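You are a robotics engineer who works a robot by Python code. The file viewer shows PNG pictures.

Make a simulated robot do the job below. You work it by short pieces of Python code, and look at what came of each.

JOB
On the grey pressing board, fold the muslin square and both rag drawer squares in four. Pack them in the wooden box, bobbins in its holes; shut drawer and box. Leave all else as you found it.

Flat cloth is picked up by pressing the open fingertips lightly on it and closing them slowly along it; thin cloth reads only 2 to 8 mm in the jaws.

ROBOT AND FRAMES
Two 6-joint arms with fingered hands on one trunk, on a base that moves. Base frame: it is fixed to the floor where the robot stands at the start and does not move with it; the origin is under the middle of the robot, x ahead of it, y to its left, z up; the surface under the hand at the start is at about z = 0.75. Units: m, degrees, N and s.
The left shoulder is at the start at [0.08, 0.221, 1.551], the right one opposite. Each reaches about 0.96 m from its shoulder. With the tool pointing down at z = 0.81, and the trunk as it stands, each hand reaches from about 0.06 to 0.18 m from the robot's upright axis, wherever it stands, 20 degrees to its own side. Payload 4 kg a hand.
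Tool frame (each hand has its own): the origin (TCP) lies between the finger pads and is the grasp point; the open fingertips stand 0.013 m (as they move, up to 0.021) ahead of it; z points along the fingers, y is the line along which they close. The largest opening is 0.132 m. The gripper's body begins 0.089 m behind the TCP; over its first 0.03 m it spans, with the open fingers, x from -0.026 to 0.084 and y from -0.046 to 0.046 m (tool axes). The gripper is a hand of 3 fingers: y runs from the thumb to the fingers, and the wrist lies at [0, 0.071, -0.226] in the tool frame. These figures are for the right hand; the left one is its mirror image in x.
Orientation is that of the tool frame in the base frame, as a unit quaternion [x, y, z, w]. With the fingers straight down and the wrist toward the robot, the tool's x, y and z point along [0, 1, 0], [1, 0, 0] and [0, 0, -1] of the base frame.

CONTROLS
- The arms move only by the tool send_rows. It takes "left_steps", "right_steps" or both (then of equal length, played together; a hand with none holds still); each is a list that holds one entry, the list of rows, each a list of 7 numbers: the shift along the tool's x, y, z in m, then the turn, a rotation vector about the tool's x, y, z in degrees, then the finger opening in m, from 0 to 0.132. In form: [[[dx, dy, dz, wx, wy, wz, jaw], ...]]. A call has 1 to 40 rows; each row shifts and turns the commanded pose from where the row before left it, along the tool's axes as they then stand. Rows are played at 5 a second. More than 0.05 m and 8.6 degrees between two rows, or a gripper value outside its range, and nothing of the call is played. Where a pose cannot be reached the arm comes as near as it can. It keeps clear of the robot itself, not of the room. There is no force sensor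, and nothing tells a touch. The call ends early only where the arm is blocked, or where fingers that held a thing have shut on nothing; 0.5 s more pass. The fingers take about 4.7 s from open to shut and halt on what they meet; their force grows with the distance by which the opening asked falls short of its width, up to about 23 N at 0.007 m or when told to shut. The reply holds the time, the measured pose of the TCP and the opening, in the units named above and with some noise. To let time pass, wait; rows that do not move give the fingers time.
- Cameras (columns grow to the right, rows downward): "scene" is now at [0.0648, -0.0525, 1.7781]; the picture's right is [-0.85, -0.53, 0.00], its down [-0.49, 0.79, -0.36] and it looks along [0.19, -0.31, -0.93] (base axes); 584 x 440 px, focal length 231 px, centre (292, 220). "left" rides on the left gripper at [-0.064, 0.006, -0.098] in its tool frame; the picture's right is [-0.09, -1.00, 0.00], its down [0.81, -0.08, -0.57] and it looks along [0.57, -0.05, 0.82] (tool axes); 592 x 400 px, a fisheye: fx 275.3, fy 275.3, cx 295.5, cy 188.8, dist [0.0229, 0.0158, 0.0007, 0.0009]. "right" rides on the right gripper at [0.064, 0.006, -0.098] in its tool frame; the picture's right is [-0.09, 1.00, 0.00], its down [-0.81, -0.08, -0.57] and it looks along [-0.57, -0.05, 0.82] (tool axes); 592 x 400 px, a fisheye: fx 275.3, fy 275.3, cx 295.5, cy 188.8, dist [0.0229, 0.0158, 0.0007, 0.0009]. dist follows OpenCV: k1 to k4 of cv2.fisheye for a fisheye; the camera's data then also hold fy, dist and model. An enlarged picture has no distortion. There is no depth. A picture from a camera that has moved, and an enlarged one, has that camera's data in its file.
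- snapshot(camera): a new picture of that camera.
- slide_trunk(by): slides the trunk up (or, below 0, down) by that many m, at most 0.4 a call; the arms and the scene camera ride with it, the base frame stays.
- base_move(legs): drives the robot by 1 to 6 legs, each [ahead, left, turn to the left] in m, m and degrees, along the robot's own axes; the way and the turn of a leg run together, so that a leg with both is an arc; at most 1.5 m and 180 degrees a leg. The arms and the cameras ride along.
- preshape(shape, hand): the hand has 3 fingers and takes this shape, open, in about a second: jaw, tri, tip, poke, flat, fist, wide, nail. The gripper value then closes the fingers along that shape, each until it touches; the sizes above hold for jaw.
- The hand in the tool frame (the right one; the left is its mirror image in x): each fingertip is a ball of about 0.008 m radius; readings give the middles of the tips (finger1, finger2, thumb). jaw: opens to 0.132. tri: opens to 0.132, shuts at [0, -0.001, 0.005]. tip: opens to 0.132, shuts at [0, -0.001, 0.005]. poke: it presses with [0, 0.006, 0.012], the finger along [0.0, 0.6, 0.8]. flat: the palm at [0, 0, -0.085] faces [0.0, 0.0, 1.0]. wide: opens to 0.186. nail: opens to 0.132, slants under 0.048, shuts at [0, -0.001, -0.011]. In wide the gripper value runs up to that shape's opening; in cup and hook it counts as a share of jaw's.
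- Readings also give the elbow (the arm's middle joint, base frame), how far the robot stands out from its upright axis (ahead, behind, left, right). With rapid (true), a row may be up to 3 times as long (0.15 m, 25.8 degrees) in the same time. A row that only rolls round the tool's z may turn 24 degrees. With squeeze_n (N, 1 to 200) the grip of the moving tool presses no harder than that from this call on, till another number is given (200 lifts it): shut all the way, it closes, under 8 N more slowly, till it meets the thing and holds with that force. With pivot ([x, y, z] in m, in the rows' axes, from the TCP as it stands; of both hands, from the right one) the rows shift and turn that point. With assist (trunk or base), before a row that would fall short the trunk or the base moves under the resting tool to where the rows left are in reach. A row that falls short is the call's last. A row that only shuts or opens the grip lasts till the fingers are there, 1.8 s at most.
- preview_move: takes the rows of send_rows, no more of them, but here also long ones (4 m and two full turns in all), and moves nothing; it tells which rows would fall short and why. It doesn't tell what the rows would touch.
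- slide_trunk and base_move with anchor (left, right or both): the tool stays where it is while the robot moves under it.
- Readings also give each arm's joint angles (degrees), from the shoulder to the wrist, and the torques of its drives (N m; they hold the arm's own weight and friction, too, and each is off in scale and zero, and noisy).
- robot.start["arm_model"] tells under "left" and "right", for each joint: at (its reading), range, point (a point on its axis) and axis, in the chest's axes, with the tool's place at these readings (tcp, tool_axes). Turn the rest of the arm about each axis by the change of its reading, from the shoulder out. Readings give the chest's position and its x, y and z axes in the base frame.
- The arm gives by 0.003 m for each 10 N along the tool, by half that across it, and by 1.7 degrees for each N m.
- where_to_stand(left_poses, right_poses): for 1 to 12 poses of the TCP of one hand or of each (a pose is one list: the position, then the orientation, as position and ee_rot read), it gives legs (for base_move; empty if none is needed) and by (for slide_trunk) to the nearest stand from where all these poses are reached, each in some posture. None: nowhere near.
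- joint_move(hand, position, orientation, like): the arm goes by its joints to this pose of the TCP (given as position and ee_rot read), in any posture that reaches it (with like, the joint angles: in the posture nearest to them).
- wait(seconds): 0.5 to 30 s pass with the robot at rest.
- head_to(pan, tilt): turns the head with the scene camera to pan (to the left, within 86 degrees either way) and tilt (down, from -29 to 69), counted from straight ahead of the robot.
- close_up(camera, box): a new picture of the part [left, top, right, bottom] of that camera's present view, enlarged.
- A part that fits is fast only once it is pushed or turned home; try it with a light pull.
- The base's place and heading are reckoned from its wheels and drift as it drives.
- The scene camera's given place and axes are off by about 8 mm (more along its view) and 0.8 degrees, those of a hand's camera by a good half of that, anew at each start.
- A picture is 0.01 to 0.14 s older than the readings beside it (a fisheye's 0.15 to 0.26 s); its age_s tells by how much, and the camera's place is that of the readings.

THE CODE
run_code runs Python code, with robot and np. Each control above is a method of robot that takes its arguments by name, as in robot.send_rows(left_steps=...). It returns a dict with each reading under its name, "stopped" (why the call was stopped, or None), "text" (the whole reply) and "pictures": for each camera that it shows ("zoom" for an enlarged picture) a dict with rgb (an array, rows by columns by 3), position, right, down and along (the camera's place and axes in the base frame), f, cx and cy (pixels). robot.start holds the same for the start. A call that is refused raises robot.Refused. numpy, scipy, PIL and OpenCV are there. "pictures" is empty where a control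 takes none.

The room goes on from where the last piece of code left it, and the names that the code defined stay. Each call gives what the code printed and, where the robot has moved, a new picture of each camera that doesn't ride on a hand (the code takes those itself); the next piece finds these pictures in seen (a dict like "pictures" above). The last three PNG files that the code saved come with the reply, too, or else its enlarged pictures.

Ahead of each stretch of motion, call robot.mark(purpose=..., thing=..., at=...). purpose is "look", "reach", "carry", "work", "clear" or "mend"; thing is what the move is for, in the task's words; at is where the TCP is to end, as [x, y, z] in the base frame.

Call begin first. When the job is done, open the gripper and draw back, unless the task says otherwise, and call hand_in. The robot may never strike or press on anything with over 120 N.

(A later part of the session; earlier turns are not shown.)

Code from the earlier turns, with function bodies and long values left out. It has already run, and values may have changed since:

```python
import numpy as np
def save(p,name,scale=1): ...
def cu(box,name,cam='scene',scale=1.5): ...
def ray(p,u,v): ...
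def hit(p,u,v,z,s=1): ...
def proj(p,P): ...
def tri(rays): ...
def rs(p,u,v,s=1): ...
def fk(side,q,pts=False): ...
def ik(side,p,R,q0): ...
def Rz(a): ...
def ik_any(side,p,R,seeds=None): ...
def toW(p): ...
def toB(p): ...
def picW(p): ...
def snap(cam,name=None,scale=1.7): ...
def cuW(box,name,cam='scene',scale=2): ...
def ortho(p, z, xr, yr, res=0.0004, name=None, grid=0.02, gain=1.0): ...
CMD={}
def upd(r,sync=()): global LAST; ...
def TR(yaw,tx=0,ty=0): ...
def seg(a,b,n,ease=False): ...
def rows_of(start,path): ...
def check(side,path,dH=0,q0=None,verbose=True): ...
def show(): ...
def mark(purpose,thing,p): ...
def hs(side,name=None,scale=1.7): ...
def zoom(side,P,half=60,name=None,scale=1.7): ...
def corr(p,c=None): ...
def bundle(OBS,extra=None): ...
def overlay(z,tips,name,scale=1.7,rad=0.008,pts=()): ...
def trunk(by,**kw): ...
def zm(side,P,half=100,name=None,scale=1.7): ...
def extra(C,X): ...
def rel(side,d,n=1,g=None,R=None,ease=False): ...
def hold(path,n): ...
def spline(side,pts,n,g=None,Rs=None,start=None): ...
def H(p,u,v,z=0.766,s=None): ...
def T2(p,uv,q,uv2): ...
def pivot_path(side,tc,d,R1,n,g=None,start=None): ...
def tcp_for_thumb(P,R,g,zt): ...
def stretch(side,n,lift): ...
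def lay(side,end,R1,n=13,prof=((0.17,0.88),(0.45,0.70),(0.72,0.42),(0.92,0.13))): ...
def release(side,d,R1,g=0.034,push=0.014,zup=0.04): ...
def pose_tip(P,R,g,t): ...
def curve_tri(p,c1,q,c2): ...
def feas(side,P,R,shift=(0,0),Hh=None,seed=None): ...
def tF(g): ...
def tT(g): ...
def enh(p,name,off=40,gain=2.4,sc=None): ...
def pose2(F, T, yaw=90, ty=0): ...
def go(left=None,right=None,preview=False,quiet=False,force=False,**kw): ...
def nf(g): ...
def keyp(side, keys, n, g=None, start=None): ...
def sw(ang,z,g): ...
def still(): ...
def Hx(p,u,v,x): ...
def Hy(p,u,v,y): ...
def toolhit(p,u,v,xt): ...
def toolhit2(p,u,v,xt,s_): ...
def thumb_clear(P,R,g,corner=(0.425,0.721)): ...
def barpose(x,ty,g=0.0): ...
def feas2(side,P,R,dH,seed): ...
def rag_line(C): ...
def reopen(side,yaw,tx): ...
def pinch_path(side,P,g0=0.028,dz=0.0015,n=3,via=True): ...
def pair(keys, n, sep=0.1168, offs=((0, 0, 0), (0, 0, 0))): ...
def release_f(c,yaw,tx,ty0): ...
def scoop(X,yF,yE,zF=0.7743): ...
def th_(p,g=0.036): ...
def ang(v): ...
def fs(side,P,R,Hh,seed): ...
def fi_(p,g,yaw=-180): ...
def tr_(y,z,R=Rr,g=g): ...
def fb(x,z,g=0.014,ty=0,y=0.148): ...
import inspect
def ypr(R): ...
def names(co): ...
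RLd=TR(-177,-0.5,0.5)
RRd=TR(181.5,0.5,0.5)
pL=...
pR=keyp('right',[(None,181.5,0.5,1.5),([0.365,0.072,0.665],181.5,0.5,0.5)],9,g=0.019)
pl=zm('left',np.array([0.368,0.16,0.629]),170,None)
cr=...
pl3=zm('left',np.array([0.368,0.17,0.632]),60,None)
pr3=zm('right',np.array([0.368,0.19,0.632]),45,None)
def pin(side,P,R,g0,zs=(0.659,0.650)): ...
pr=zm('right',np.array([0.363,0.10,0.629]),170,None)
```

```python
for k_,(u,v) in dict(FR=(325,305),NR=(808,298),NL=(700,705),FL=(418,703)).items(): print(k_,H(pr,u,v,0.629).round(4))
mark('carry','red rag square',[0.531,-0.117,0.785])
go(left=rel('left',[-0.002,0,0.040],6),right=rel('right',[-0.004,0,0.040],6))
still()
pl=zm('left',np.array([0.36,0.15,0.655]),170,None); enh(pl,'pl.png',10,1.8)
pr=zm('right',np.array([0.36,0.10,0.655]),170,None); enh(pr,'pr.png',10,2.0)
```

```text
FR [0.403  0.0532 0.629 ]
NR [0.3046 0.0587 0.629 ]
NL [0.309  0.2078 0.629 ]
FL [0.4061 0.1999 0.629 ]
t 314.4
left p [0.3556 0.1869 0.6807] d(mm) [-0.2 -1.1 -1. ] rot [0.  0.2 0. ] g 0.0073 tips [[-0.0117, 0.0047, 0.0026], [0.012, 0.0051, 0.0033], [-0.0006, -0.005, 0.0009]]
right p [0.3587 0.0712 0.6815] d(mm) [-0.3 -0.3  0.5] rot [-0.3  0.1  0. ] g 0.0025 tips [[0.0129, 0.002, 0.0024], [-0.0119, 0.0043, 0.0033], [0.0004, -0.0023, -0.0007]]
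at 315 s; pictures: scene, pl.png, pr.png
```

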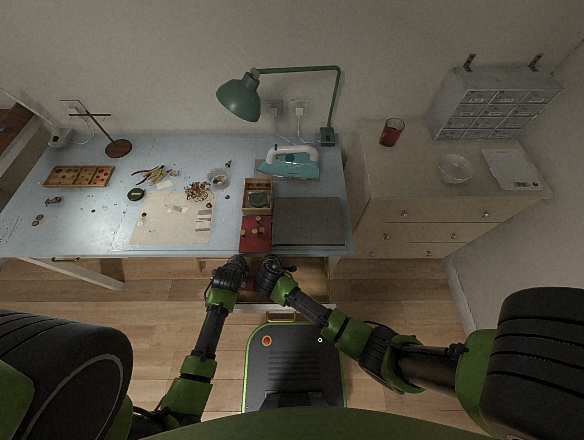

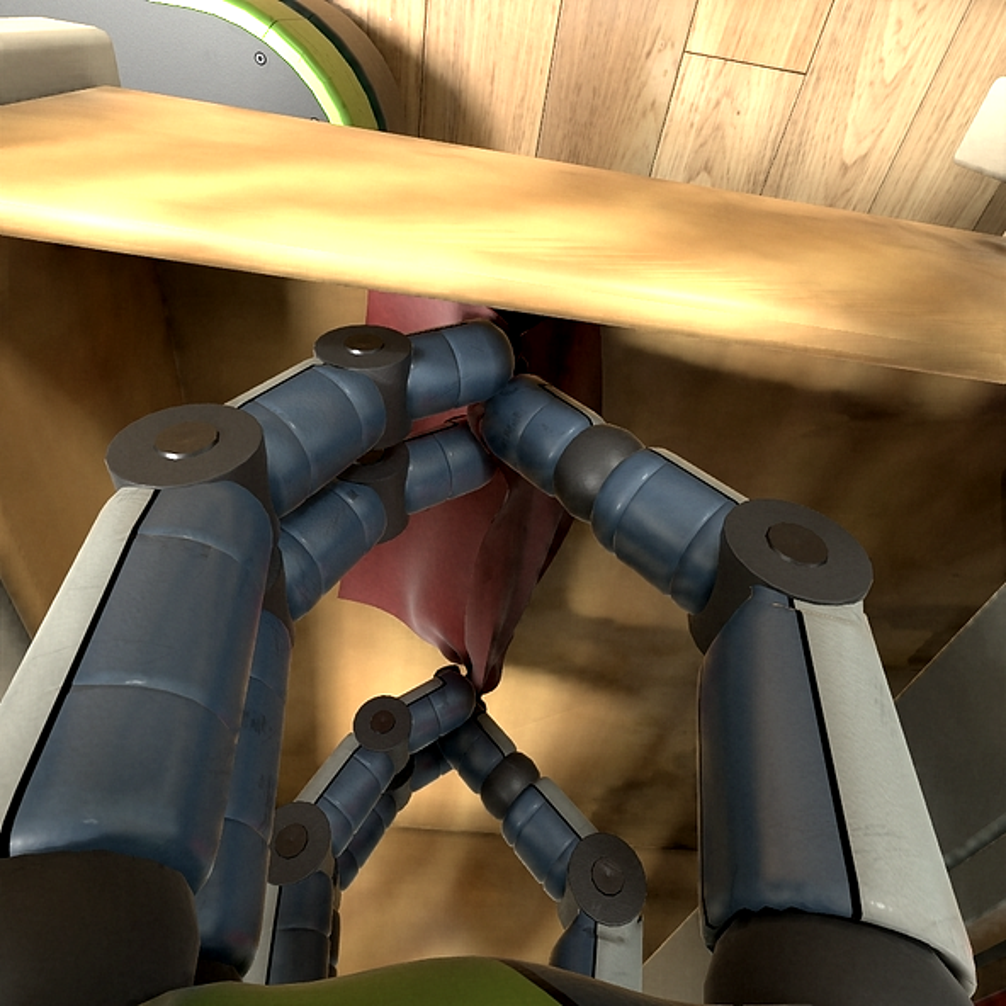

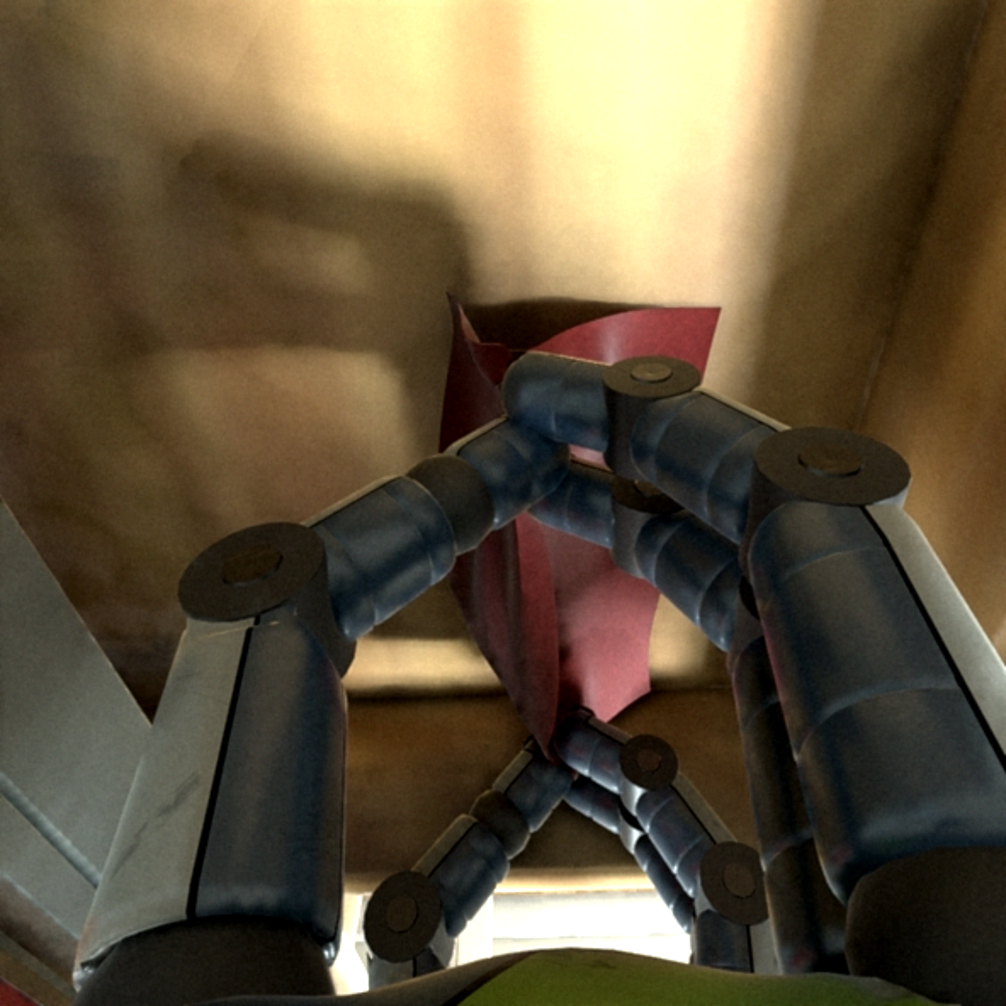

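```python
cL,cR=CMD['left'][0],CMD['right'][0]
c0=(cL+cR)/2; print(c0,np.linalg.norm(cL-cR))
for yw in (171,168,166):
    kk=[(c0,1.6,182,0.5),([0.353,0.125,0.735],1.3,181.5,0.5),([0.357,0.085,0.80],0.8,180,0.5),([0.375,-0.04,0.84],0.3,175,0.5),([0.412,-0.174,0.84],0,yw,0.5)]
    cLp,cRp=pair(kk,26,sep=0.1165)
    _=check('right',cRp+[[np.array([0.531,-0.232,0.785]),TR(yw,0.5,12),0]])
    _=check('left',cLp+[[np.array([0.531,-0.116,0.785]),TR(yw+1,-0.5,12),0]])
print(robot.start['arm_model']['right'] if False else [ (j['range']) for j in robot.start['arm_model']['right']['joints']] if 'joints' in robot.start['arm_model']['right'] else robot.start['arm_model']['right'].keys())
```

```text
[0.3574 0.1298 0.6814] 0.11654604240385
right ik err 0.0000 min [ -55.  -19.    0.   91.  -34.  -80. -171.] max [   0.    7.    0.  129.   -6.  -65. -119.] end [   0.    7.    0.   95.   -6.  -75. -171.]
left ik err 0.0000 min [ -51.  -27.    0.   70.  -26.  -81. -164.] max [  -9.   25.    0.  128.  -10.  -46. -139.] end [ -37.   25.    0.   70.  -13.  -70. -148.]
right ik err 0.0000 min [ -55.  -19.    0.   91.  -34.  -80. -168.] max [  -0.    7.    0.  129.   -8.  -65. -119.] end [  -0.    7.    0.   95.   -8.  -75. -168.]
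left ik err 0.0000 min [ -51.  -27.    0.   71.  -24.  -80. -164.] max [  -9.   25.    0.  128.  -10.  -46. -142.] end [ -37.   25.    0.   71.  -11.  -69. -152.]
right ik err 0.0000 min [ -55.  -18.    0.   91.  -34.  -80. -166.] max [  -1.    8.    0.  129.   -9.  -65. -119.] end [  -1.    8.    0.   95.   -9.  -75. -166.]
left ik err 0.0000 min [ -50.  -27.    0.   71.  -24.  -80. -164.] max [  -9.   24.    0.  128.   -9.  -46. -144.] end [ -36.   24.    0.   71.   -9.  -68. -154.]
dict_keys(['at', 'range', 'point', 'axis', 'slides', 'tcp', 'tool_axes'])
at 315 s; pictures: none, as the robot has not moved
```

```python
kk=[(c0,1.6,182,0.5),([0.353,0.125,0.735],1.3,181.5,0.5),([0.357,0.085,0.80],0.8,180,0.5),([0.375,-0.04,0.84],0.3,175,0.5),([0.412,-0.172,0.84],0,169,0.5)]
cLp,cRp=pair(kk,24,sep=0.1165)
go(left=cLp,right=cRp)
still()
pl=zm('left',np.array([0.412,-0.15,0.805]),150,None); enh(pl,'pl.png',10,1.5)
pr=zm('right',np.array([0.412,-0.20,0.805]),150,None); enh(pr,'pr.png',10,1.5)
psd=zoom('scene',np.array([0.42,-0.172,0.80]),40,'psd.png')
```

```text
STOPPED stopped in row 24 (right hand): the held thing left the tool; the commanded pose is now the measured one
t: 320.3
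left_position: [0.3632, -0.5035, 0.8391]
left_ee_rot: [-0.58, 0.815, -0.001, -0.006]
left_grip_width: 0.0073
left_shape: jaw
left_fingertips: [[-0.0117, 0.0047, 0.0026], [0.012, 0.0051, 0.0033], [-0.0006, -0.005, 0.0009]]
left_joint angles: [-50.8, 6.1, 0.0, 104.3, -24.8, -79.0, -141.0]
left_joint torques: [0.14, 12.06, 0.17, 4.54, -0.36, 0.46, -0.04]
left_elbow: [0.13, -0.189, 0.982]
right_position: [0.3445, -0.6167, 0.8414]
right_ee_rot: [-0.571, 0.821, 0.007, -0.001]
right_grip_width: 0.0
right_shape: jaw
right_fingertips: [[0.0119, 0.0028, 0.004], [-0.0113, 0.0028, 0.0041], [-0.0004, -0.0045, 0.0019]]
right_joint angles: [-1.2, -16.8, 0.0, 127.9, -8.0, -72.4, -167.7]
right_joint torques: [0.01, 3.41, 0.07, 7.86, -0.16, 0.57, 0.0]
right_elbow: [-0.051, -0.547, 0.981]
left joints allow a turn about the tool's z of: [20.0, -20.0]
right joints allow a turn about the tool's z of: [30.0, 0.0]
trunk travel left (down, up): [-0.604, 0.236]
robot x, y, heading: [-0.0255, -0.3229, -9.2]
stands out: [0.47, 0.29, 0.32, 0.32]
chest position: [-0.0214, -0.3279, 1.351]
chest axes: [[0.9872, -0.1595, -0.0013], [0.1595, 0.9872, 0.0007], [0.0012, -0.0009, 1.0]]
head pan, tilt: [0.0, 62.1]
stopped in row 24 (right hand): the held thing left the tool; the commanded pose is now the measured one
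t 320.3
left p [ 0.4126 -0.1166  0.8391] d(mm) [ 0.6 -2.9 -0.9] rot [-0.1 -0.1  0.1] g 0.0073 tips [[-0.0117, 0.0047, 0.0026], [0.012, 0.0051, 0.0033], [-0.0006, -0.005, 0.0009]]
right p [ 0.4122 -0.2314  0.8414] d(mm) [ 0.2 -1.1  1.4] rot [-0.   0.1 -0.2] g 0.0 tips [[0.0119, 0.0028, 0.004], [-0.0113, 0.0028, 0.0041], [-0.0004, -0.0045, 0.0019]]
at 324 s; pictures: scene, pl.png, pr.png, psd.png
```

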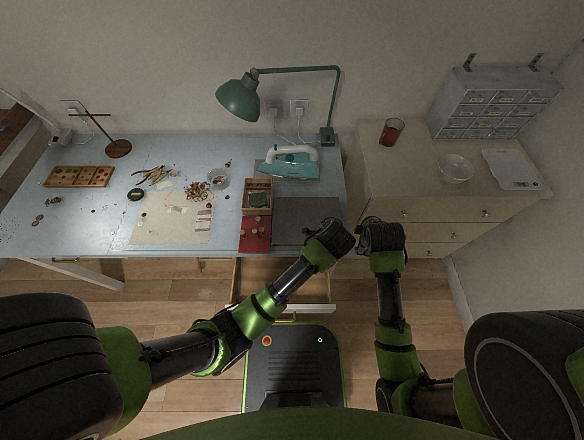

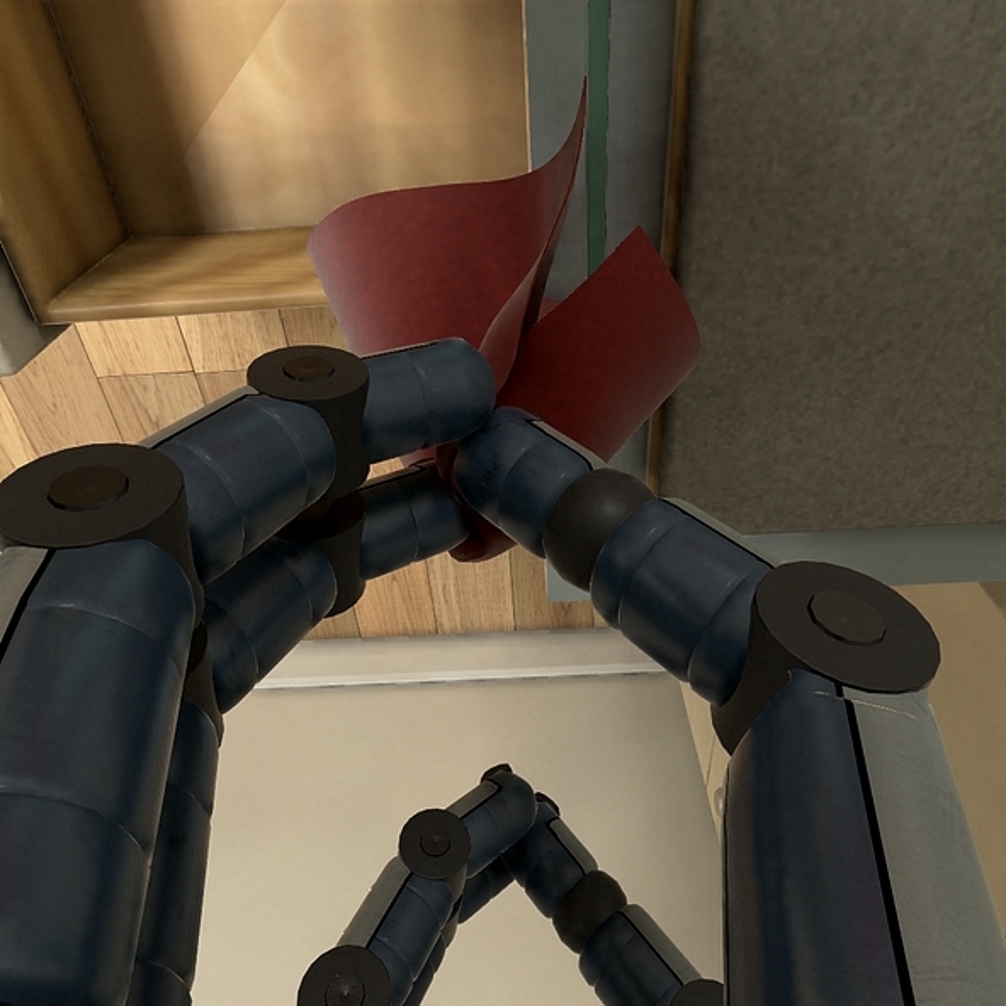

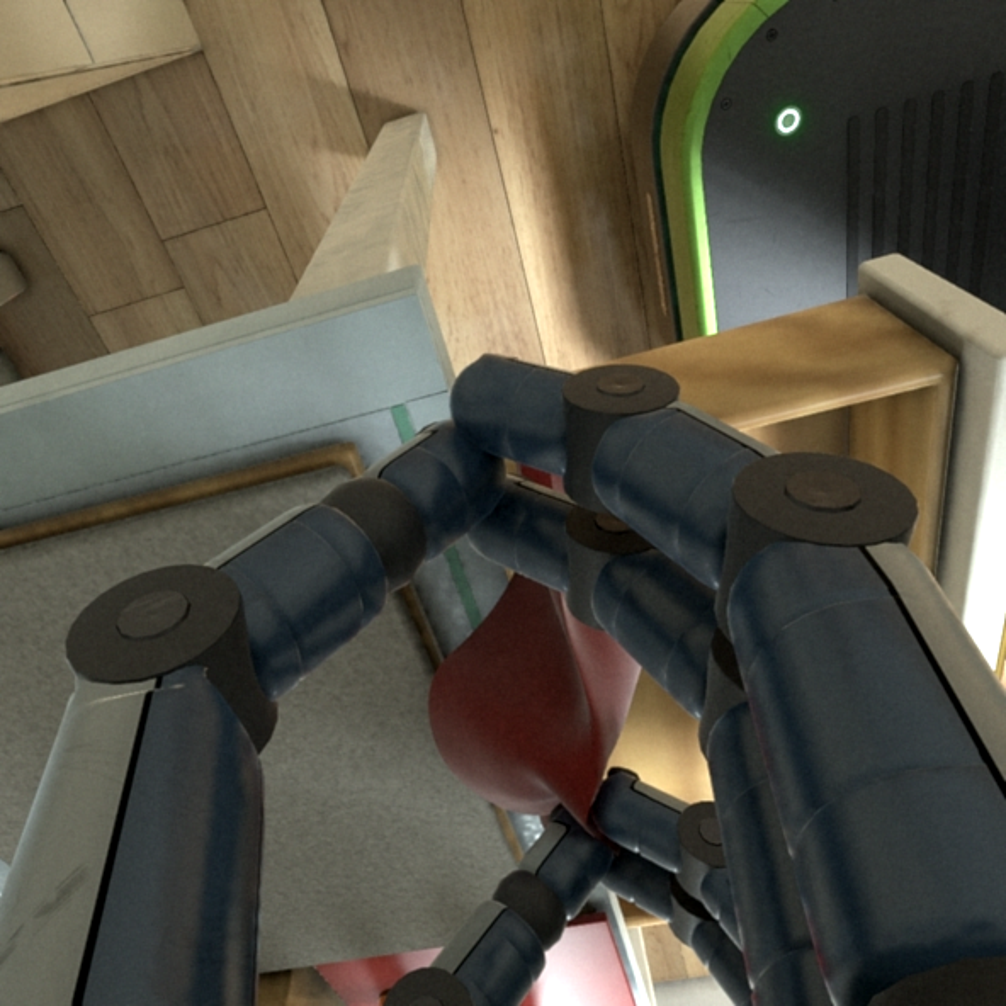

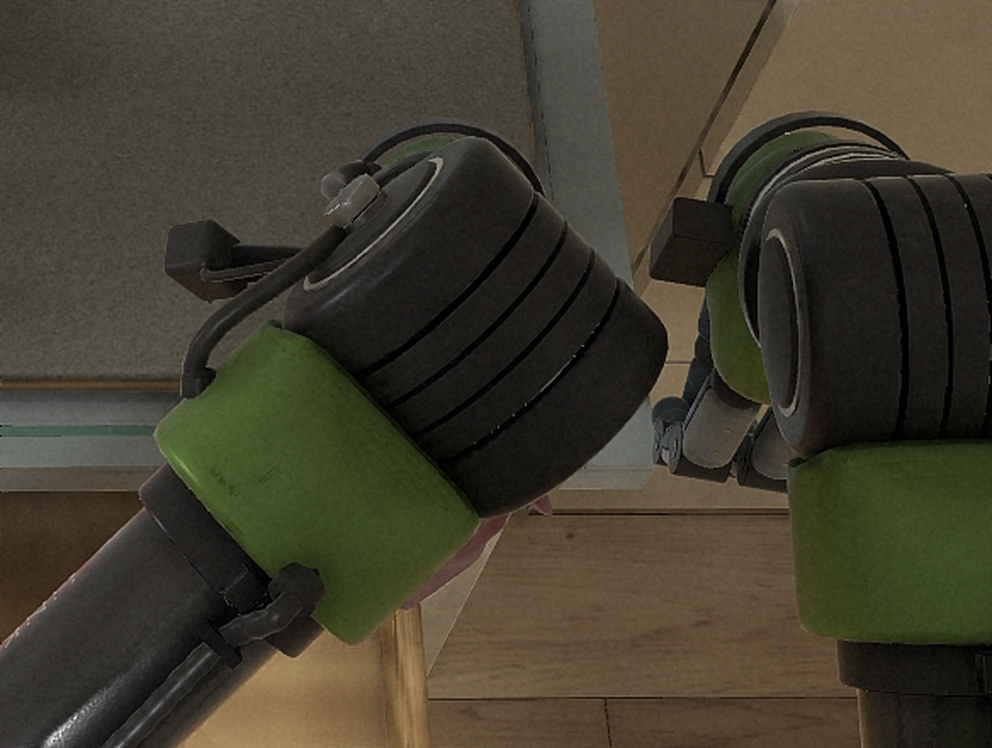

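```python
print(np.array(robot.start['arm_model']['right']['range']).tolist())
print(np.array(robot.start['arm_model']['left']['range']).tolist())
for dH in (0,0.03):
  print('dH',dH)
  for zL in (0.88,0.92):
    for xL in (0.37,0.42):
        print('left',xL,zL,end=' ')
        _=check('left',keyp('left',[(None,170,-0.5,0.5),([xL,-0.09,zL],178,0,-8)],6,g=0),dH)
        for yw,tx in ((170,88),(180,88),(170,70)):
            print('   right',yw,tx,end=' ')
            _=check('right',keyp('right',[(None,169,0.5,0.5),([xL,-0.20,zL-0.08],yw,tx*0.7,0),([xL,-0.115,zL-0.105],yw,tx,0)],14,g=0.03),dH)
```

```text
[[-107.0, 107.0], [-66.0, 124.0], [0.0, 0.0], [2.0, 147.0], [-164.0, 164.0], [-115.0, 115.0], [-172.0, 172.0]]
[[-107.0, 107.0], [-66.0, 124.0], [0.0, 0.0], [2.0, 147.0], [-164.0, 164.0], [-115.0, 115.0], [-172.0, 172.0]]
dH 0
left 0.37 0.88 left ik err 0.0000 min [ -59.   -1.    0.  107.  -39.  -86. -140.] max [ -52.    5.    0.  117.  -27.  -80. -132.] end [ -59.   -1.    0.  117.  -39.  -86. -132.]
   right 170 88 right ik err 0.0660 min [   7.  -18.    0.   92.    6.  -79. -172.] max [  31.  -16.    0.  127.   71.  -70. -172.] end [  24.  -17.    0.   92.   71.  -70. -172.]
   right 180 88 right ik err 0.0956 min [   6.  -18.    0.   96.    5.  -78. -172.] max [  29.  -16.    0.  127.   71.  -68. -172.] end [  22.  -18.    0.   96.   71.  -68. -172.]
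   right 170 70 right ik err 0.0495 min [   6.  -20.    0.  103.    4.  -73. -172.] max [  25.  -18.    0.  127.   57.  -64. -172.] end [  18.  -20.    0.  103.   57.  -64. -172.]
left 0.42 0.88 left ik err 0.0000 min [ -52.    4.    0.  106.  -35.  -82. -141.] max [ -51.    6.    0.  112.  -26.  -80. -136.] end [ -52.    4.    0.  112.  -35.  -82. -136.]
   right 170 88 right ik err 0.0603 min [   7.  -16.    0.   87.    7.  -75. -172.] max [  28.  -10.    0.  126.   73.  -67. -172.] end [  21.  -11.    0.   87.   73.  -67. -172.]
   right 180 88 right ik err 0.0896 min [   6.  -17.    0.   91.    6.  -74. -172.] max [  26.  -10.    0.  126.   71.  -65. -172.] end [  19.  -12.    0.   91.   71.  -65. -172.]
   right 170 70 right ik err 0.0415 min [   6.  -17.    0.   97.    5.  -72. -172.] max [  23.  -12.    0.  126.   59.  -62. -172.] end [  16.  -13.    0.   97.   59.  -62. -172.]
left 0.37 0.92 left ik err 0.0000 min [ -59.    2.    0.  107.  -38.  -92. -140.] max [ -52.    5.    0.  121.  -27.  -81. -136.] end [ -59.    2.    0.  121.  -38.  -92. -136.]
   right 170 88 right ik err 0.0494 min [   8.  -18.    0.   97.    7.  -84. -172.] max [  34.  -16.    0.  128.   74.  -72. -172.] end [  25.  -18.    0.   97.   74.  -74. -172.]
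   right 180 88 right ik err 0.0795 min [   7.  -18.    0.  100.    6.  -83. -172.] max [  32.  -15.    0.  128.   74.  -72. -172.] end [  24.  -18.    0.  100.   74.  -72. -172.]
   right 170 70 right ik err 0.0358 min [   6.  -21.    0.  108.    5.  -79. -172.] max [  28.  -18.    0.  128.   60.  -68. -172.] end [  20.  -21.    0.  108.   60.  -68. -172.]
left 0.42 0.92 left ik err 0.0000 min [ -52.    6.    0.  107.  -35.  -88. -141.] max [ -51.    6.    0.  116.  -26.  -81. -140.] end [ -52.    6.    0.  116.  -35.  -88. -140.]
   right 170 88 right ik err 0.0435 min [   8.  -16.    0.   91.    8.  -80. -172.] max [  30.  -10.    0.  127.   75.  -70. -172.] end [  22.  -12.    0.   91.   75.  -70. -172.]
   right 180 88 right ik err 0.0733 min [   7.  -16.    0.   95.    7.  -79. -172.] max [  28.  -10.    0.  127.   74.  -68. -172.] end [  21.  -13.    0.   95.   74.  -68. -172.]
   right 170 70 right ik err 0.0268 min [   7.  -16.    0.  102.    6.  -77. -172.] max [  25.  -12.    0.  127.   61.  -66. -172.] end [  18.  -14.    0.  102.   61.  -66. -172.]
dH 0.03
left 0.37 0.88 left ik err 0.0000 min [ -59.   -2.    0.  103.  -39.  -82. -138.] max [ -52.    4.    0.  113.  -27.  -76. -128.] end [ -59.   -2.    0.  113.  -39.  -82. -128.]
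   right 170 88 right ik err 0.0780 min [   7.  -19.    0.   89.    6.  -75. -172.] max [  30.  -15.    0.  123.   69.  -66. -172.] end [  22.  -16.    0.   89.   69.  -67. -172.]
   right 180 88 right ik err 0.1073 min [   6.  -19.    0.   93.    5.  -73. -172.] max [  27.  -16.    0.  123.   68.  -65. -172.] end [  20.  -17.    0.   93.   68.  -65. -172.]
   right 170 70 right ik err 0.0587 min [   6.  -20.    0.   99.    4.  -68. -172.] max [  23.  -19.    0.  123.   56.  -60. -172.] end [  16.  -19.    0.   99.   56.  -60. -172.]
left 0.42 0.88 left ik err 0.0000 min [ -52.    2.    0.  102.  -36.  -78. -138.] max [ -51.    5.    0.  108.  -27.  -75. -133.] end [ -52.    2.    0.  108.  -36.  -78. -133.]
   right 170 88 right ik err 0.0726 min [   7.  -17.    0.   84.    6.  -71. -172.] max [  26.   -9.    0.  121.   71.  -64. -172.] end [  19.  -10.    0.   84.   71.  -64. -172.]
   right 180 88 right ik err 0.1014 min [   6.  -17.    0.   88.    6.  -70. -172.] max [  24.  -10.    0.  122.   69.  -61. -172.] end [  18.  -12.    0.   88.   69.  -61. -172.]
   right 170 70 right ik err 0.0516 min [   6.  -17.    0.   93.    5.  -67. -172.] max [  21.  -12.    0.  122.   57.  -58. -172.] end [  14.  -13.    0.   93.   57.  -58. -172.]
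left 0.37 0.92 left ik err 0.0000 min [ -59.   -0.    0.  104.  -38.  -87. -138.] max [ -52.    4.    0.  118.  -27.  -77. -133.] end [ -59.   -0.    0.  118.  -38.  -87. -133.]
   right 170 88 right ik err 0.0619 min [   7.  -19.    0.   94.    6.  -80. -172.] max [  32.  -16.    0.  124.   72.  -67. -172.] end [  24.  -17.    0.   94.   72.  -71. -172.]
   right 180 88 right ik err 0.0917 min [   6.  -19.    0.   97.    6.  -79. -172.] max [  30.  -16.    0.  124.   71.  -67. -172.] end [  22.  -18.    0.   97.   71.  -69. -172.]
   right 170 70 right ik err 0.0460 min [   6.  -20.    0.  104.    5.  -75. -172.] max [  26.  -19.    0.  124.   58.  -65. -172.] end [  18.  -20.    0.  104.   58.  -65. -172.]
left 0.42 0.92 left ik err 0.0000 min [ -52.    4.    0.  103.  -35.  -84. -139.] max [ -51.    5.    0.  113.  -27.  -76. -137.] end [ -52.    4.    0.  113.  -35.  -84. -137.]
   right 170 88 right ik err 0.0561 min [   8.  -17.    0.   88.    8.  -76. -172.] max [  29.  -10.    0.  122.   73.  -67. -172.] end [  21.  -11.    0.   88.   73.  -68. -172.]
   right 180 88 right ik err 0.0856 min [   7.  -17.    0.   92.    7.  -76. -172.] max [  27.  -10.    0.  122.   72.  -66. -172.] end [  19.  -12.    0.   92.   72.  -66. -172.]
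   right 170 70 right ik err 0.0376 min [   7.  -17.    0.   98.    6.  -73. -172.] max [  23.  -12.    0.  122.   59.  -63. -172.] end [  16.  -14.    0.   98.   59.  -63. -172.]
at 324 s; pictures: none, as the robot has not moved
```

```python
from scipy.spatial.transform import Rotation as Rot
def SR(yaw,a,ty=0):   # right hand swung about its closing axis; a=90: fingers point along the spine side, toward the left hand
    return TR(yaw,0,ty)@Rot.from_euler('y',-a,degrees=True).as_matrix()
print(SR(180,90).round(2), TR(180,90).round(2))
def sdir(yaw): return np.array([np.cos(np.radians(yaw-90)),np.sin(np.radians(yaw-90)),0])
for dH in (0,0.03):
  for PLx in ([0.42,-0.10,0.93],[0.48,-0.10,0.97]):
    for yw in (150,140,130):
        PLx=np.array(PLx); e_=sdir(yw)
        Pg=PLx-0.015*e_-[0,0,0.105]
        path=seg(list(CMD['right']),[Pg-0.07*e_,SR(yw,88),0.03],12)+[[Pg,SR(yw,88),0.03]]
        print(dH,PLx,yw,end=' '); _=check('right',path,dH)
        print('          ',end=' '); _=check('left',keyp('left',[(None,170,-0.5,0.5),(PLx,yw+1,0,0)],8,g=0),dH)
```

```text
[[-0. -1.  0.]
 [-0.  0.  1.]
 [-1.  0. -0.]] [[-0. -1.  0.]
 [-0.  0.  1.]
 [-1.  0. -0.]]
0 [ 0.42 -0.1   0.93] 150 right ik err 0.0729 min [   4.  -30.    0.  109.    0.  -68. -172.] max [  34.  -19.    0.  128.   75.  -28. -168.] end [  10.  -30.    0.  109.   75.  -28. -172.]
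           left ik err 0.0000 min [ -50.    6.    0.  106.  -23.  -87. -166.] max [ -46.    9.    0.  117.  -11.  -80. -145.] end [ -46.    9.    0.  117.  -11.  -87. -166.]
0 [ 0.42 -0.1   0.93] 140 right ik err 0.0712 min [  -3.  -39.    0.  111.   -1.  -67. -172.] max [  22.  -20.    0.  129.   78.   -3. -167.] end [  -3.  -35.    0.  111.   78.   -3. -172.]
           left ik err 0.0131 min [ -50.    6.    0.  106.  -22.  -86. -172.] max [ -45.    8.    0.  117.   -6.  -79. -146.] end [ -45.    8.    0.  117.   -6.  -86. -172.]
0 [ 0.42 -0.1   0.93] 130 right ik err 0.0387 min [ -12.  -44.    0.   98.  -60.  -67. -172.] max [ 29. -20.   0. 130.  65.  36. -46.] end [ -12.  -34.    0.   98.   28.   28. -116.]
           left ik err 0.0448 min [ -50.    6.    0.  106.  -21.  -85. -172.] max [ -46.    8.    0.  118.   -5.  -79. -147.] end [ -46.    8.    0.  118.   -5.  -85. -172.]
0 [ 0.48 -0.1   0.97] 150 right ik err 0.0466 min [   3.  -24.    0.  107.    0.  -69. -172.] max [  28.  -18.    0.  128.   78.  -29. -168.] end [  10.  -23.    0.  107.   78.  -29. -172.]
           left ik err 0.0000 min [ -49.    7.    0.  106.  -22.  -90. -171.] max [ -40.   18.    0.  112.   -7.  -80. -146.] end [ -40.   18.    0.  112.   -7.  -90. -171.]
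0 [ 0.48 -0.1   0.97] 140 right ik err 0.0453 min [   2.  -32.    0.  109.   -1.  -68. -172.] max [  23.  -19.    0.  129.   79.  -10. -167.] end [   2.  -28.    0.  109.   79.  -10. -172.]
           left ik err 0.0294 min [ -49.    7.    0.  106.  -22.  -89. -172.] max [ -40.   18.    0.  112.   -4.  -79. -147.] end [ -40.   18.    0.  112.   -4.  -89. -172.]
0 [ 0.48 -0.1   0.97] 130 right ik err 0.0299 min [  -8.  -38.    0.  103.  -30.  -67. -172.] max [ 20. -19.   0. 130.  72.  21. -63.] end [  -8.  -29.    0.  103.   29.   17. -119.]
           left ik err 0.0609 min [ -49.    7.    0.  106.  -21.  -89. -172.] max [ -40.   17.    0.  112.   -1.  -79. -148.] end [ -40.   17.    0.  112.   -1.  -89. -172.]
0.03 [ 0.42 -0.1   0.93] 150 right ik err 0.0829 min [   4.  -30.    0.  106.    0.  -63. -172.] max [  32.  -20.    0.  124.   75.  -25. -168.] end [   8.  -29.    0.  106.   75.  -25. -172.]
           left ik err 0.0000 min [ -50.    5.    0.  102.  -23.  -82. -166.] max [ -46.    7.    0.  114.  -11.  -75. -143.] end [ -46.    7.    0.  114.  -11.  -82. -166.]
0.03 [ 0.42 -0.1   0.93] 140 right ik err 0.0792 min [  -5.  -39.    0.  107.   -1.  -62. -172.] max [  20.  -20.    0.  125.   77.   -0. -167.] end [  -5.  -34.    0.  107.   77.   -0. -172.]
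           left ik err 0.0114 min [ -50.    5.    0.  102.  -23.  -81. -172.] max [ -45.    6.    0.  114.   -6.  -75. -144.] end [ -45.    6.    0.  114.   -6.  -81. -172.]
0.03 [ 0.42 -0.1   0.93] 130 right ik err 0.0356 min [ -12.  -41.    0.   90.  -71.  -61. -172.] max [ 31. -21.   0. 125.  57.  39. -43.] end [ -12.  -31.    0.   90.   24.   32. -112.]
           left ik err 0.0433 min [ -50.    5.    0.  103.  -22.  -80. -172.] max [ -45.    6.    0.  115.   -6.  -74. -145.] end [ -47.    6.    0.  115.   -6.  -80. -172.]
0.03 [ 0.48 -0.1   0.97] 150 right ik err 0.0572 min [   3.  -24.    0.  104.    0.  -64. -172.] max [  27.  -19.    0.  124.   77.  -28. -168.] end [   9.  -22.    0.  104.   77.  -28. -172.]
           left ik err 0.0000 min [ -49.    6.    0.  102.  -23.  -86. -171.] max [ -40.   16.    0.  109.   -7.  -75. -144.] end [ -40.   16.    0.  109.   -7.  -86. -171.]
0.03 [ 0.48 -0.1   0.97] 140 right ik err 0.0546 min [   0.  -31.    0.  106.   -1.  -63. -172.] max [  21.  -20.    0.  124.   78.   -8. -167.] end [   0.  -27.    0.  106.   78.   -8. -172.]
           left ik err 0.0282 min [ -49.    6.    0.  102.  -22.  -85. -172.] max [ -41.   15.    0.  110.   -5.  -75. -145.] end [ -41.   15.    0.  110.   -5.  -85. -172.]
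0.03 [ 0.48 -0.1   0.97] 130 right ik err 0.0376 min [  -8.  -37.    0.   96.  -25.  -62. -172.] max [ 18. -20.   0. 125.  72.  25. -68.] end [  -8.  -27.    0.   96.   23.   21. -113.]
           left ik err 0.0602 min [ -49.    6.    0.  102.  -21.  -84. -172.] max [ -41.   15.    0.  110.   -3.  -74. -146.] end [ -41.   15.    0.  110.   -3.  -84. -172.]
at 324 s; pictures: none, as the robot has not moved
```

```python
pd=zoom('scene',np.array([0.62,-0.38,0.76]),70,'pd.png')
for z_ in (0.70,0.75,0.80,0.85): print(z_,H(pd,496,374,z_).round(3))
PLh=np.array([0.43,-0.06,0.96])
kR=[(None,169,0.5,0.5),([0.41,-0.265,0.85],140,12,0),([0.41,-0.285,0.86],80,40,0),([0.42,-0.24,0.86],25,70,0),([0.43,-0.165,0.855],0,88,0)]
pRr=keyp('right',kR,28,g=0.06)
_=check('right',pRr+[[np.array([0.43,-0.065,0.852]),TR(0,90),0.06]])
pLr=keyp('left',[(None,170,-0.5,0.5),([0.41,-0.085,0.92],176,0,0),(PLh,180,0,0)],28,g=0)
_=check('left',pLr)
for x_,ty_ in ((0.56,0),(0.49,-15),(0.53,12),(0.41,0)):
    _=check('right',seg([np.array([0.43,-0.065,0.852]),TR(0,90),0.0],[np.array([x_,-0.229,0.79]),TR(0,18,ty_),0],10),q0=None)
```

```text
0.7 [ 0.74  -0.347  0.7  ]
0.75 [ 0.704 -0.326  0.75 ]
0.8 [ 0.668 -0.306  0.8  ]
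0.85 [ 0.632 -0.286  0.85 ]
right ik err 0.1364 min [   1.  -17.    0.   78.  -10. -115. -165.] max [ 31.  -1.   0. 128.  78. -73. -19.] end [   6.   -2.    0.   78.   78. -115.  -19.]
left ik err 0.0000 min [ -51.    6.    0.  105.  -27.  -99. -147.] max [ -45.   11.    0.  120.  -25.  -80. -142.] end [ -45.   11.    0.  120.  -27.  -99. -147.]
right ik err 0.0906 min [   8.   -1.    0.    2.    8. -115.  -22.] max [  11.   57.    0.   81.   73. -111.  -13.] end [   8.   57.    0.    2.    8. -111.  -17.]
right ik err 0.0799 min [   8.   -2.    0.   81.   12. -115.  -18.] max [  13.    0.    0.   99.   72. -115.  -14.] end [  10.    0.    0.   99.   12. -115.  -14.]
right ik err 0.1155 min [   8.   -1.    0.    2.    8. -115.  -25.] max [  11.   56.    0.   83.   73. -115.   -8.] end [   8.   56.    0.    2.    8. -115.  -14.]
right ik err 0.0997 min [   8.  -12.    0.   83.   11. -115.  -16.] max [  12.   -3.    0.  108.   73. -115.  -11.] end [  10.  -12.    0.  108.   11. -115.  -11.]
at 324 s; pictures: pd.png
```

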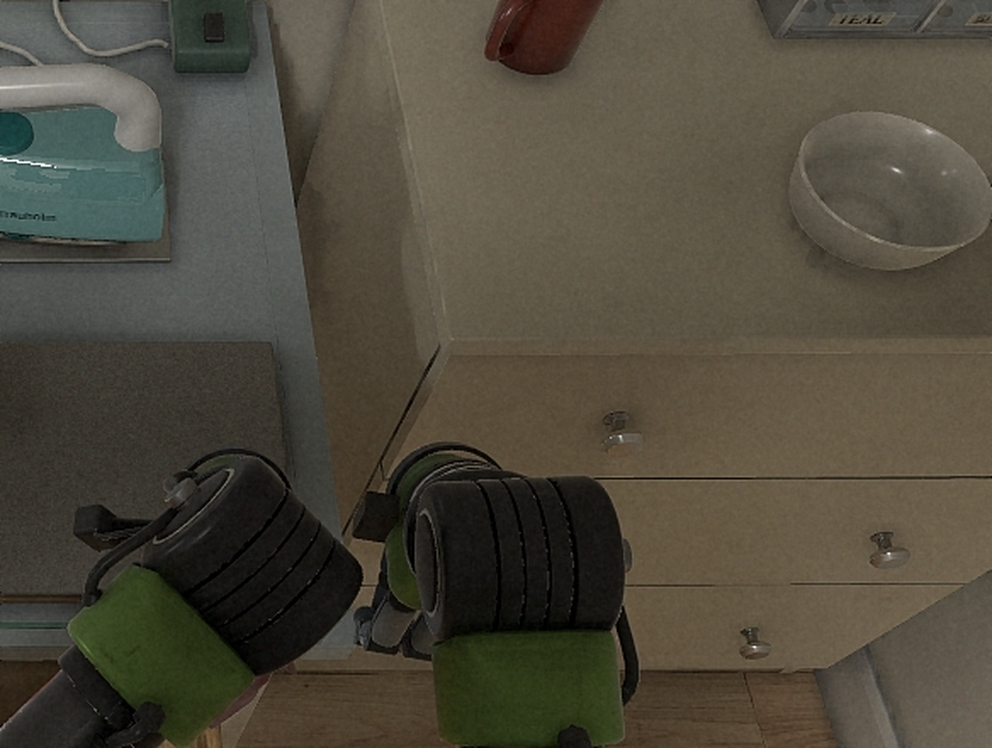

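```python
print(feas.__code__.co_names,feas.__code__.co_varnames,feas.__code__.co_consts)
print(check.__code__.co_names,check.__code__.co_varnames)
print(feas('right',np.array([0.42,-0.2,0.85]),TR(160)))
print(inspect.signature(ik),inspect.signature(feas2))
print(check('right',[[np.array([0.42,-0.2,0.85]),TR(160),0]],verbose=False))
```

```text
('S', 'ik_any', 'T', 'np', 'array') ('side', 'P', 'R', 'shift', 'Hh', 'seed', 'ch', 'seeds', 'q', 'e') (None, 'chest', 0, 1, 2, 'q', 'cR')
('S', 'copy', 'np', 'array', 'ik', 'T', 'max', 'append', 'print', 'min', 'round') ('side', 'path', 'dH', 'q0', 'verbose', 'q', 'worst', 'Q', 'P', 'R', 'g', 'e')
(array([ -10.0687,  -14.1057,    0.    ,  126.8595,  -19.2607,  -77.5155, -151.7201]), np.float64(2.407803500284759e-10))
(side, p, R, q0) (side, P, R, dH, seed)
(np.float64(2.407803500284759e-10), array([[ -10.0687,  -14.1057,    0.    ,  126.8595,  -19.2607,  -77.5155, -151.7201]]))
at 324 s; pictures: none, as the robot has not moved
```

```python
res=[]
for dH in (0.03,0,-0.1,-0.2):
  for (x_,y_) in ((0.45,-0.06),(0.55,-0.06),(0.55,0.05),(0.62,0.0),(0.45,0.1)):
    for z_ in (0.96,1.05,1.15):
      for yw in (145,160,175):
        PLx=np.array([x_,y_,z_]); e_=sdir(yw)
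        eL,QL=check('left',seg(list(CMD['left']),[PLx,TR(yw+1,0,-10),0],4),dH,verbose=False)
        if eL>1e-4: continue
        Pg=PLx-0.01*e_-[0,0,0.108]
        best=None
        q_=None
        for a_ in (30,45,60,75,90):
            eR,QR=check('right',seg(list(CMD['right']),[Pg,SR(yw,a_),0],3) if q_ is None else [[Pg,SR(yw,a_),0]],dH,q0=q_,verbose=False)
            if eR>1e-4: break
            q_=QR[-1]; best=(a_,q_.round(),QL[-1].round())
        if best: res.append((best[0],dH,x_,y_,z_,yw,best[1],best[2]))
res.sort(key=lambda r:(-r[0],abs(r[1]),r[4]))
for r_ in res[:25]: print(r_)
print('...')
for r_ in [r for r in res if r[1]>=0][:20]: print(r_)
```

```text
(90, 0, 0.45, -0.06, 1.15, 175, array([  13.,  -14.,    0.,  121.,   80.,  -60., -160.]), array([ -46.,   31.,    0.,  129.,  -35., -115., -166.]))
(90, 0, 0.55, -0.06, 1.15, 175, array([  10.,    1.,    0.,  106.,   78.,  -57., -159.]), array([ -37.,   37.,    0.,  115.,  -26., -106., -165.]))
(90, 0, 0.62, 0.0, 1.15, 175, array([   1.,   11.,    0.,   94.,   76.,  -47., -159.]), array([ -26.,   40.,    0.,  109.,  -18., -101., -169.]))
(90, 0.03, 0.45, -0.06, 1.15, 175, array([  13.,  -15.,    0.,  117.,   83.,  -59., -166.]), array([ -46.,   27.,    0.,  129.,  -34., -111., -164.]))
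(90, 0.03, 0.55, -0.06, 1.15, 175, array([  10.,    0.,    0.,  102.,   81.,  -56., -165.]), array([ -37.,   33.,    0.,  115.,  -26., -102., -163.]))
(90, 0.03, 0.55, 0.05, 1.15, 175, array([  -7.,   -0.,    0.,  102.,   75.,  -40., -161.]), array([ -24.,   28.,    0.,  126.,  -17., -105., -172.]))
(90, 0.03, 0.62, 0.0, 1.15, 175, array([   1.,   10.,    0.,   90.,   80.,  -46., -166.]), array([ -26.,   36.,    0.,  109.,  -18.,  -97., -168.]))
(90, -0.1, 0.45, -0.06, 1.05, 175, array([  13.,  -14.,    0.,  121.,   80.,  -60., -160.]), array([ -46.,   31.,    0.,  129.,  -35., -115., -166.]))
(90, -0.1, 0.55, -0.06, 1.05, 175, array([  10.,    1.,    0.,  106.,   78.,  -57., -159.]), array([ -37.,   37.,    0.,  115.,  -26., -106., -165.]))
(90, -0.1, 0.62, 0.0, 1.05, 175, array([   1.,   11.,    0.,   94.,   76.,  -47., -159.]), array([ -26.,   40.,    0.,  109.,  -18., -101., -169.]))
(90, -0.2, 0.55, -0.06, 0.96, 175, array([  10.,    1.,    0.,  108.,   77.,  -57., -157.]), array([ -37.,   39.,    0.,  115.,  -26., -107., -166.]))
(90, -0.2, 0.62, 0.0, 0.96, 175, array([   1.,   11.,    0.,   96.,   74.,  -48., -157.]), array([ -26.,   41.,    0.,  109.,  -18., -102., -169.]))
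(75, 0, 0.45, -0.06, 1.05, 160, array([   7.,  -24.,    0.,  122.,   62.,  -40., -163.]), array([ -44.,   16.,    0.,  129.,  -21.,  -99., -168.]))
(75, 0, 0.45, -0.06, 1.05, 175, array([  12.,  -15.,    0.,  115.,   70.,  -59., -171.]), array([ -46.,   17.,    0.,  127.,  -32., -101., -157.]))
(75, 0, 0.55, -0.06, 1.05, 160, array([   5.,   -9.,    0.,  109.,   58.,  -40., -158.]), array([ -35.,   25.,    0.,  115.,  -14.,  -91., -172.]))
(75, 0, 0.55, -0.06, 1.05, 175, array([   9.,    0.,    0.,  100.,   69.,  -57., -169.]), array([ -37.,   26.,    0.,  113.,  -25.,  -93., -159.]))
(75, 0, 0.55, 0.05, 1.05, 175, array([  -8.,   -0.,    0.,  100.,   60.,  -42., -160.]), array([ -24.,   19.,    0.,  124.,  -16.,  -95., -168.]))
(75, 0, 0.62, 0.0, 1.05, 175, array([  -0.,   10.,    0.,   88.,   66.,  -48., -167.]), array([ -26.,   29.,    0.,  107.,  -17.,  -88., -165.]))
(75, 0, 0.45, 0.1, 1.05, 175, array([ -20.,  -13.,    0.,  113.,   48.,  -32., -148.]), array([ -24.,    6.,    0.,  144.,  -16., -101., -171.]))
(75, 0.03, 0.45, -0.06, 1.05, 160, array([   7.,  -24.,    0.,  117.,   68.,  -38., -170.]), array([ -44.,   12.,    0.,  128.,  -21.,  -94., -167.]))
(75, 0.03, 0.55, -0.06, 1.05, 160, array([   5.,   -9.,    0.,  104.,   63.,  -38., -165.]), array([ -35.,   22.,    0.,  113.,  -14.,  -87., -171.]))
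(75, 0.03, 0.55, 0.05, 1.05, 175, array([  -8.,   -0.,    0.,   95.,   65.,  -40., -167.]), array([ -24.,   16.,    0.,  122.,  -16.,  -90., -167.]))
(75, 0.03, 0.45, 0.1, 1.05, 175, array([ -20.,  -13.,    0.,  108.,   55.,  -29., -156.]), array([ -24.,    2.,    0.,  142.,  -15.,  -95., -169.]))
(75, -0.1, 0.45, -0.06, 0.96, 160, array([   7.,  -24.,    0.,  123.,   61.,  -41., -161.]), array([ -44.,   17.,    0.,  130.,  -21., -100., -169.]))
(75, -0.1, 0.45, -0.06, 0.96, 175, array([  12.,  -15.,    0.,  116.,   69.,  -60., -169.]), array([ -46.,   18.,    0.,  128.,  -32., -103., -158.]))
...
(90, 0, 0.45, -0.06, 1.15, 175, array([  13.,  -14.,    0.,  121.,   80.,  -60., -160.]), array([ -46.,   31.,    0.,  129.,  -35., -115., -166.]))
(90, 0, 0.55, -0.06, 1.15, 175, array([  10.,    1.,    0.,  106.,   78.,  -57., -159.]), array([ -37.,   37.,    0.,  115.,  -26., -106., -165.]))
(90, 0, 0.62, 0.0, 1.15, 175, array([   1.,   11.,    0.,   94.,   76.,  -47., -159.]), array([ -26.,   40.,    0.,  109.,  -18., -101., -169.]))
(90, 0.03, 0.45, -0.06, 1.15, 175, array([  13.,  -15.,    0.,  117.,   83.,  -59., -166.]), array([ -46.,   27.,    0.,  129.,  -34., -111., -164.]))
(90, 0.03, 0.55, -0.06, 1.15, 175, array([  10.,    0.,    0.,  102.,   81.,  -56., -165.]), array([ -37.,   33.,    0.,  115.,  -26., -102., -163.]))
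(90, 0.03, 0.55, 0.05, 1.15, 175, array([  -7.,   -0.,    0.,  102.,   75.,  -40., -161.]), array([ -24.,   28.,    0.,  126.,  -17., -105., -172.]))
(90, 0.03, 0.62, 0.0, 1.15, 175, array([   1.,   10.,    0.,   90.,   80.,  -46., -166.]), array([ -26.,   36.,    0.,  109.,  -18.,  -97., -168.]))
(75, 0, 0.45, -0.06, 1.05, 160, array([   7.,  -24.,    0.,  122.,   62.,  -40., -163.]), array([ -44.,   16.,    0.,  129.,  -21.,  -99., -168.]))
(75, 0, 0.45, -0.06, 1.05, 175, array([  12.,  -15.,    0.,  115.,   70.,  -59., -171.]), array([ -46.,   17.,    0.,  127.,  -32., -101., -157.]))
(75, 0, 0.55, -0.06, 1.05, 160, array([   5.,   -9.,    0.,  109.,   58.,  -40., -158.]), array([ -35.,   25.,    0.,  115.,  -14.,  -91., -172.]))
(75, 0, 0.55, -0.06, 1.05, 175, array([   9.,    0.,    0.,  100.,   69.,  -57., -169.]), array([ -37.,   26.,    0.,  113.,  -25.,  -93., -159.]))
(75, 0, 0.55, 0.05, 1.05, 175, array([  -8.,   -0.,    0.,  100.,   60.,  -42., -160.]), array([ -24.,   19.,    0.,  124.,  -16.,  -95., -168.]))
(75, 0, 0.62, 0.0, 1.05, 175, array([  -0.,   10.,    0.,   88.,   66.,  -48., -167.]), array([ -26.,   29.,    0.,  107.,  -17.,  -88., -165.]))
(75, 0, 0.45, 0.1, 1.05, 175, array([ -20.,  -13.,    0.,  113.,   48.,  -32., -148.]), array([ -24.,    6.,    0.,  144.,  -16., -101., -171.]))
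(75, 0.03, 0.45, -0.06, 1.05, 160, array([   7.,  -24.,    0.,  117.,   68.,  -38., -170.]), array([ -44.,   12.,    0.,  128.,  -21.,  -94., -167.]))
(75, 0.03, 0.55, -0.06, 1.05, 160, array([   5.,   -9.,    0.,  104.,   63.,  -38., -165.]), array([ -35.,   22.,    0.,  113.,  -14.,  -87., -171.]))
(75, 0.03, 0.55, 0.05, 1.05, 175, array([  -8.,   -0.,    0.,   95.,   65.,  -40., -167.]), array([ -24.,   16.,    0.,  122.,  -16.,  -90., -167.]))
(75, 0.03, 0.45, 0.1, 1.05, 175, array([ -20.,  -13.,    0.,  108.,   55.,  -29., -156.]), array([ -24.,    2.,    0.,  142.,  -15.,  -95., -169.]))
(60, 0, 0.45, -0.06, 0.96, 160, array([   1.,  -23.,    0.,  115.,   46.,  -36., -161.]), array([ -44.,    6.,    0.,  123.,  -21.,  -84., -163.]))
(60, 0, 0.55, -0.06, 0.96, 160, array([   1.,   -8.,    0.,  102.,   43.,  -38., -157.]), array([ -35.,   17.,    0.,  109.,  -15.,  -78., -168.]))
at 324 s; pictures: none, as the robot has not moved
```

```python
PLh=np.array([0.50,-0.07,1.06]); yw=168; e_=sdir(yw)
Pg=PLh-0.015*e_-[0,0,0.105]; Rg=SR(yw,75)
Pso=Pg-0.075*Rg[:,2]
pLr=keyp('left',[(None,170,-0.5,0.5),([0.425,-0.10,0.93],170,0,-1),(PLh,170,0,-3)],20,g=0)
pRr=seg(list(CMD['right']),[Pso,Rg,0.06],20,True)
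_=check('left',pLr); _=check('right',pRr+[[Pg,Rg,0.06]])
print(Pso, Rg.round(2))
mark('mend','red rag square',Pso)
go(left=pLr,right=pRr)
still()
pl=zm('left',PLh-[0,0,0.07],150,None); enh(pl,'pl.png',10,1.5)
pr=zm('right',PLh-[0,0,0.08],150,None); enh(pr,'pr.png',10,1.5)
psd=zoom('scene',PLh-[0,0,0.08],55,'psd.png')
```

```text
left ik err 0.0000 min [ -50.    6.    0.  106.  -24. -103. -163.] max [ -39.   26.    0.  118.  -20.  -81. -143.] end [ -39.   26.    0.  117.  -20. -103. -163.]
right ik err 0.0000 min [   0.  -16.    0.  114.   -5.  -74. -171.] max [  25.  -10.    0.  129.   70.  -53. -165.] end [  11.  -11.    0.  114.   65.  -53. -165.]
[ 0.4818 -0.1555  0.9744] [[-0.05 -0.98  0.2 ]
 [-0.25  0.21  0.94]
 [-0.97  0.   -0.26]]
t 329.4
left p [ 0.5003 -0.0715  1.0595] d(mm) [ 0.3 -1.5 -0.5] rot [-0.   0.1  0.1] g 0.0073 tips [[-0.0117, 0.0047, 0.0026], [0.012, 0.0051, 0.0033], [-0.0006, -0.005, 0.0009]]
right p [ 0.4823 -0.1557  0.9753] d(mm) [ 0.5 -0.2  0.9] rot [ 0.   0.1 -0.1] g 0.0599 tips [[0.0117, 0.0382, 0.0046], [-0.0123, 0.0377, 0.0042], [0.0005, -0.039, 0.0033]]
at 330 s; pictures: scene, pl.png, pr.png, psd.png
```

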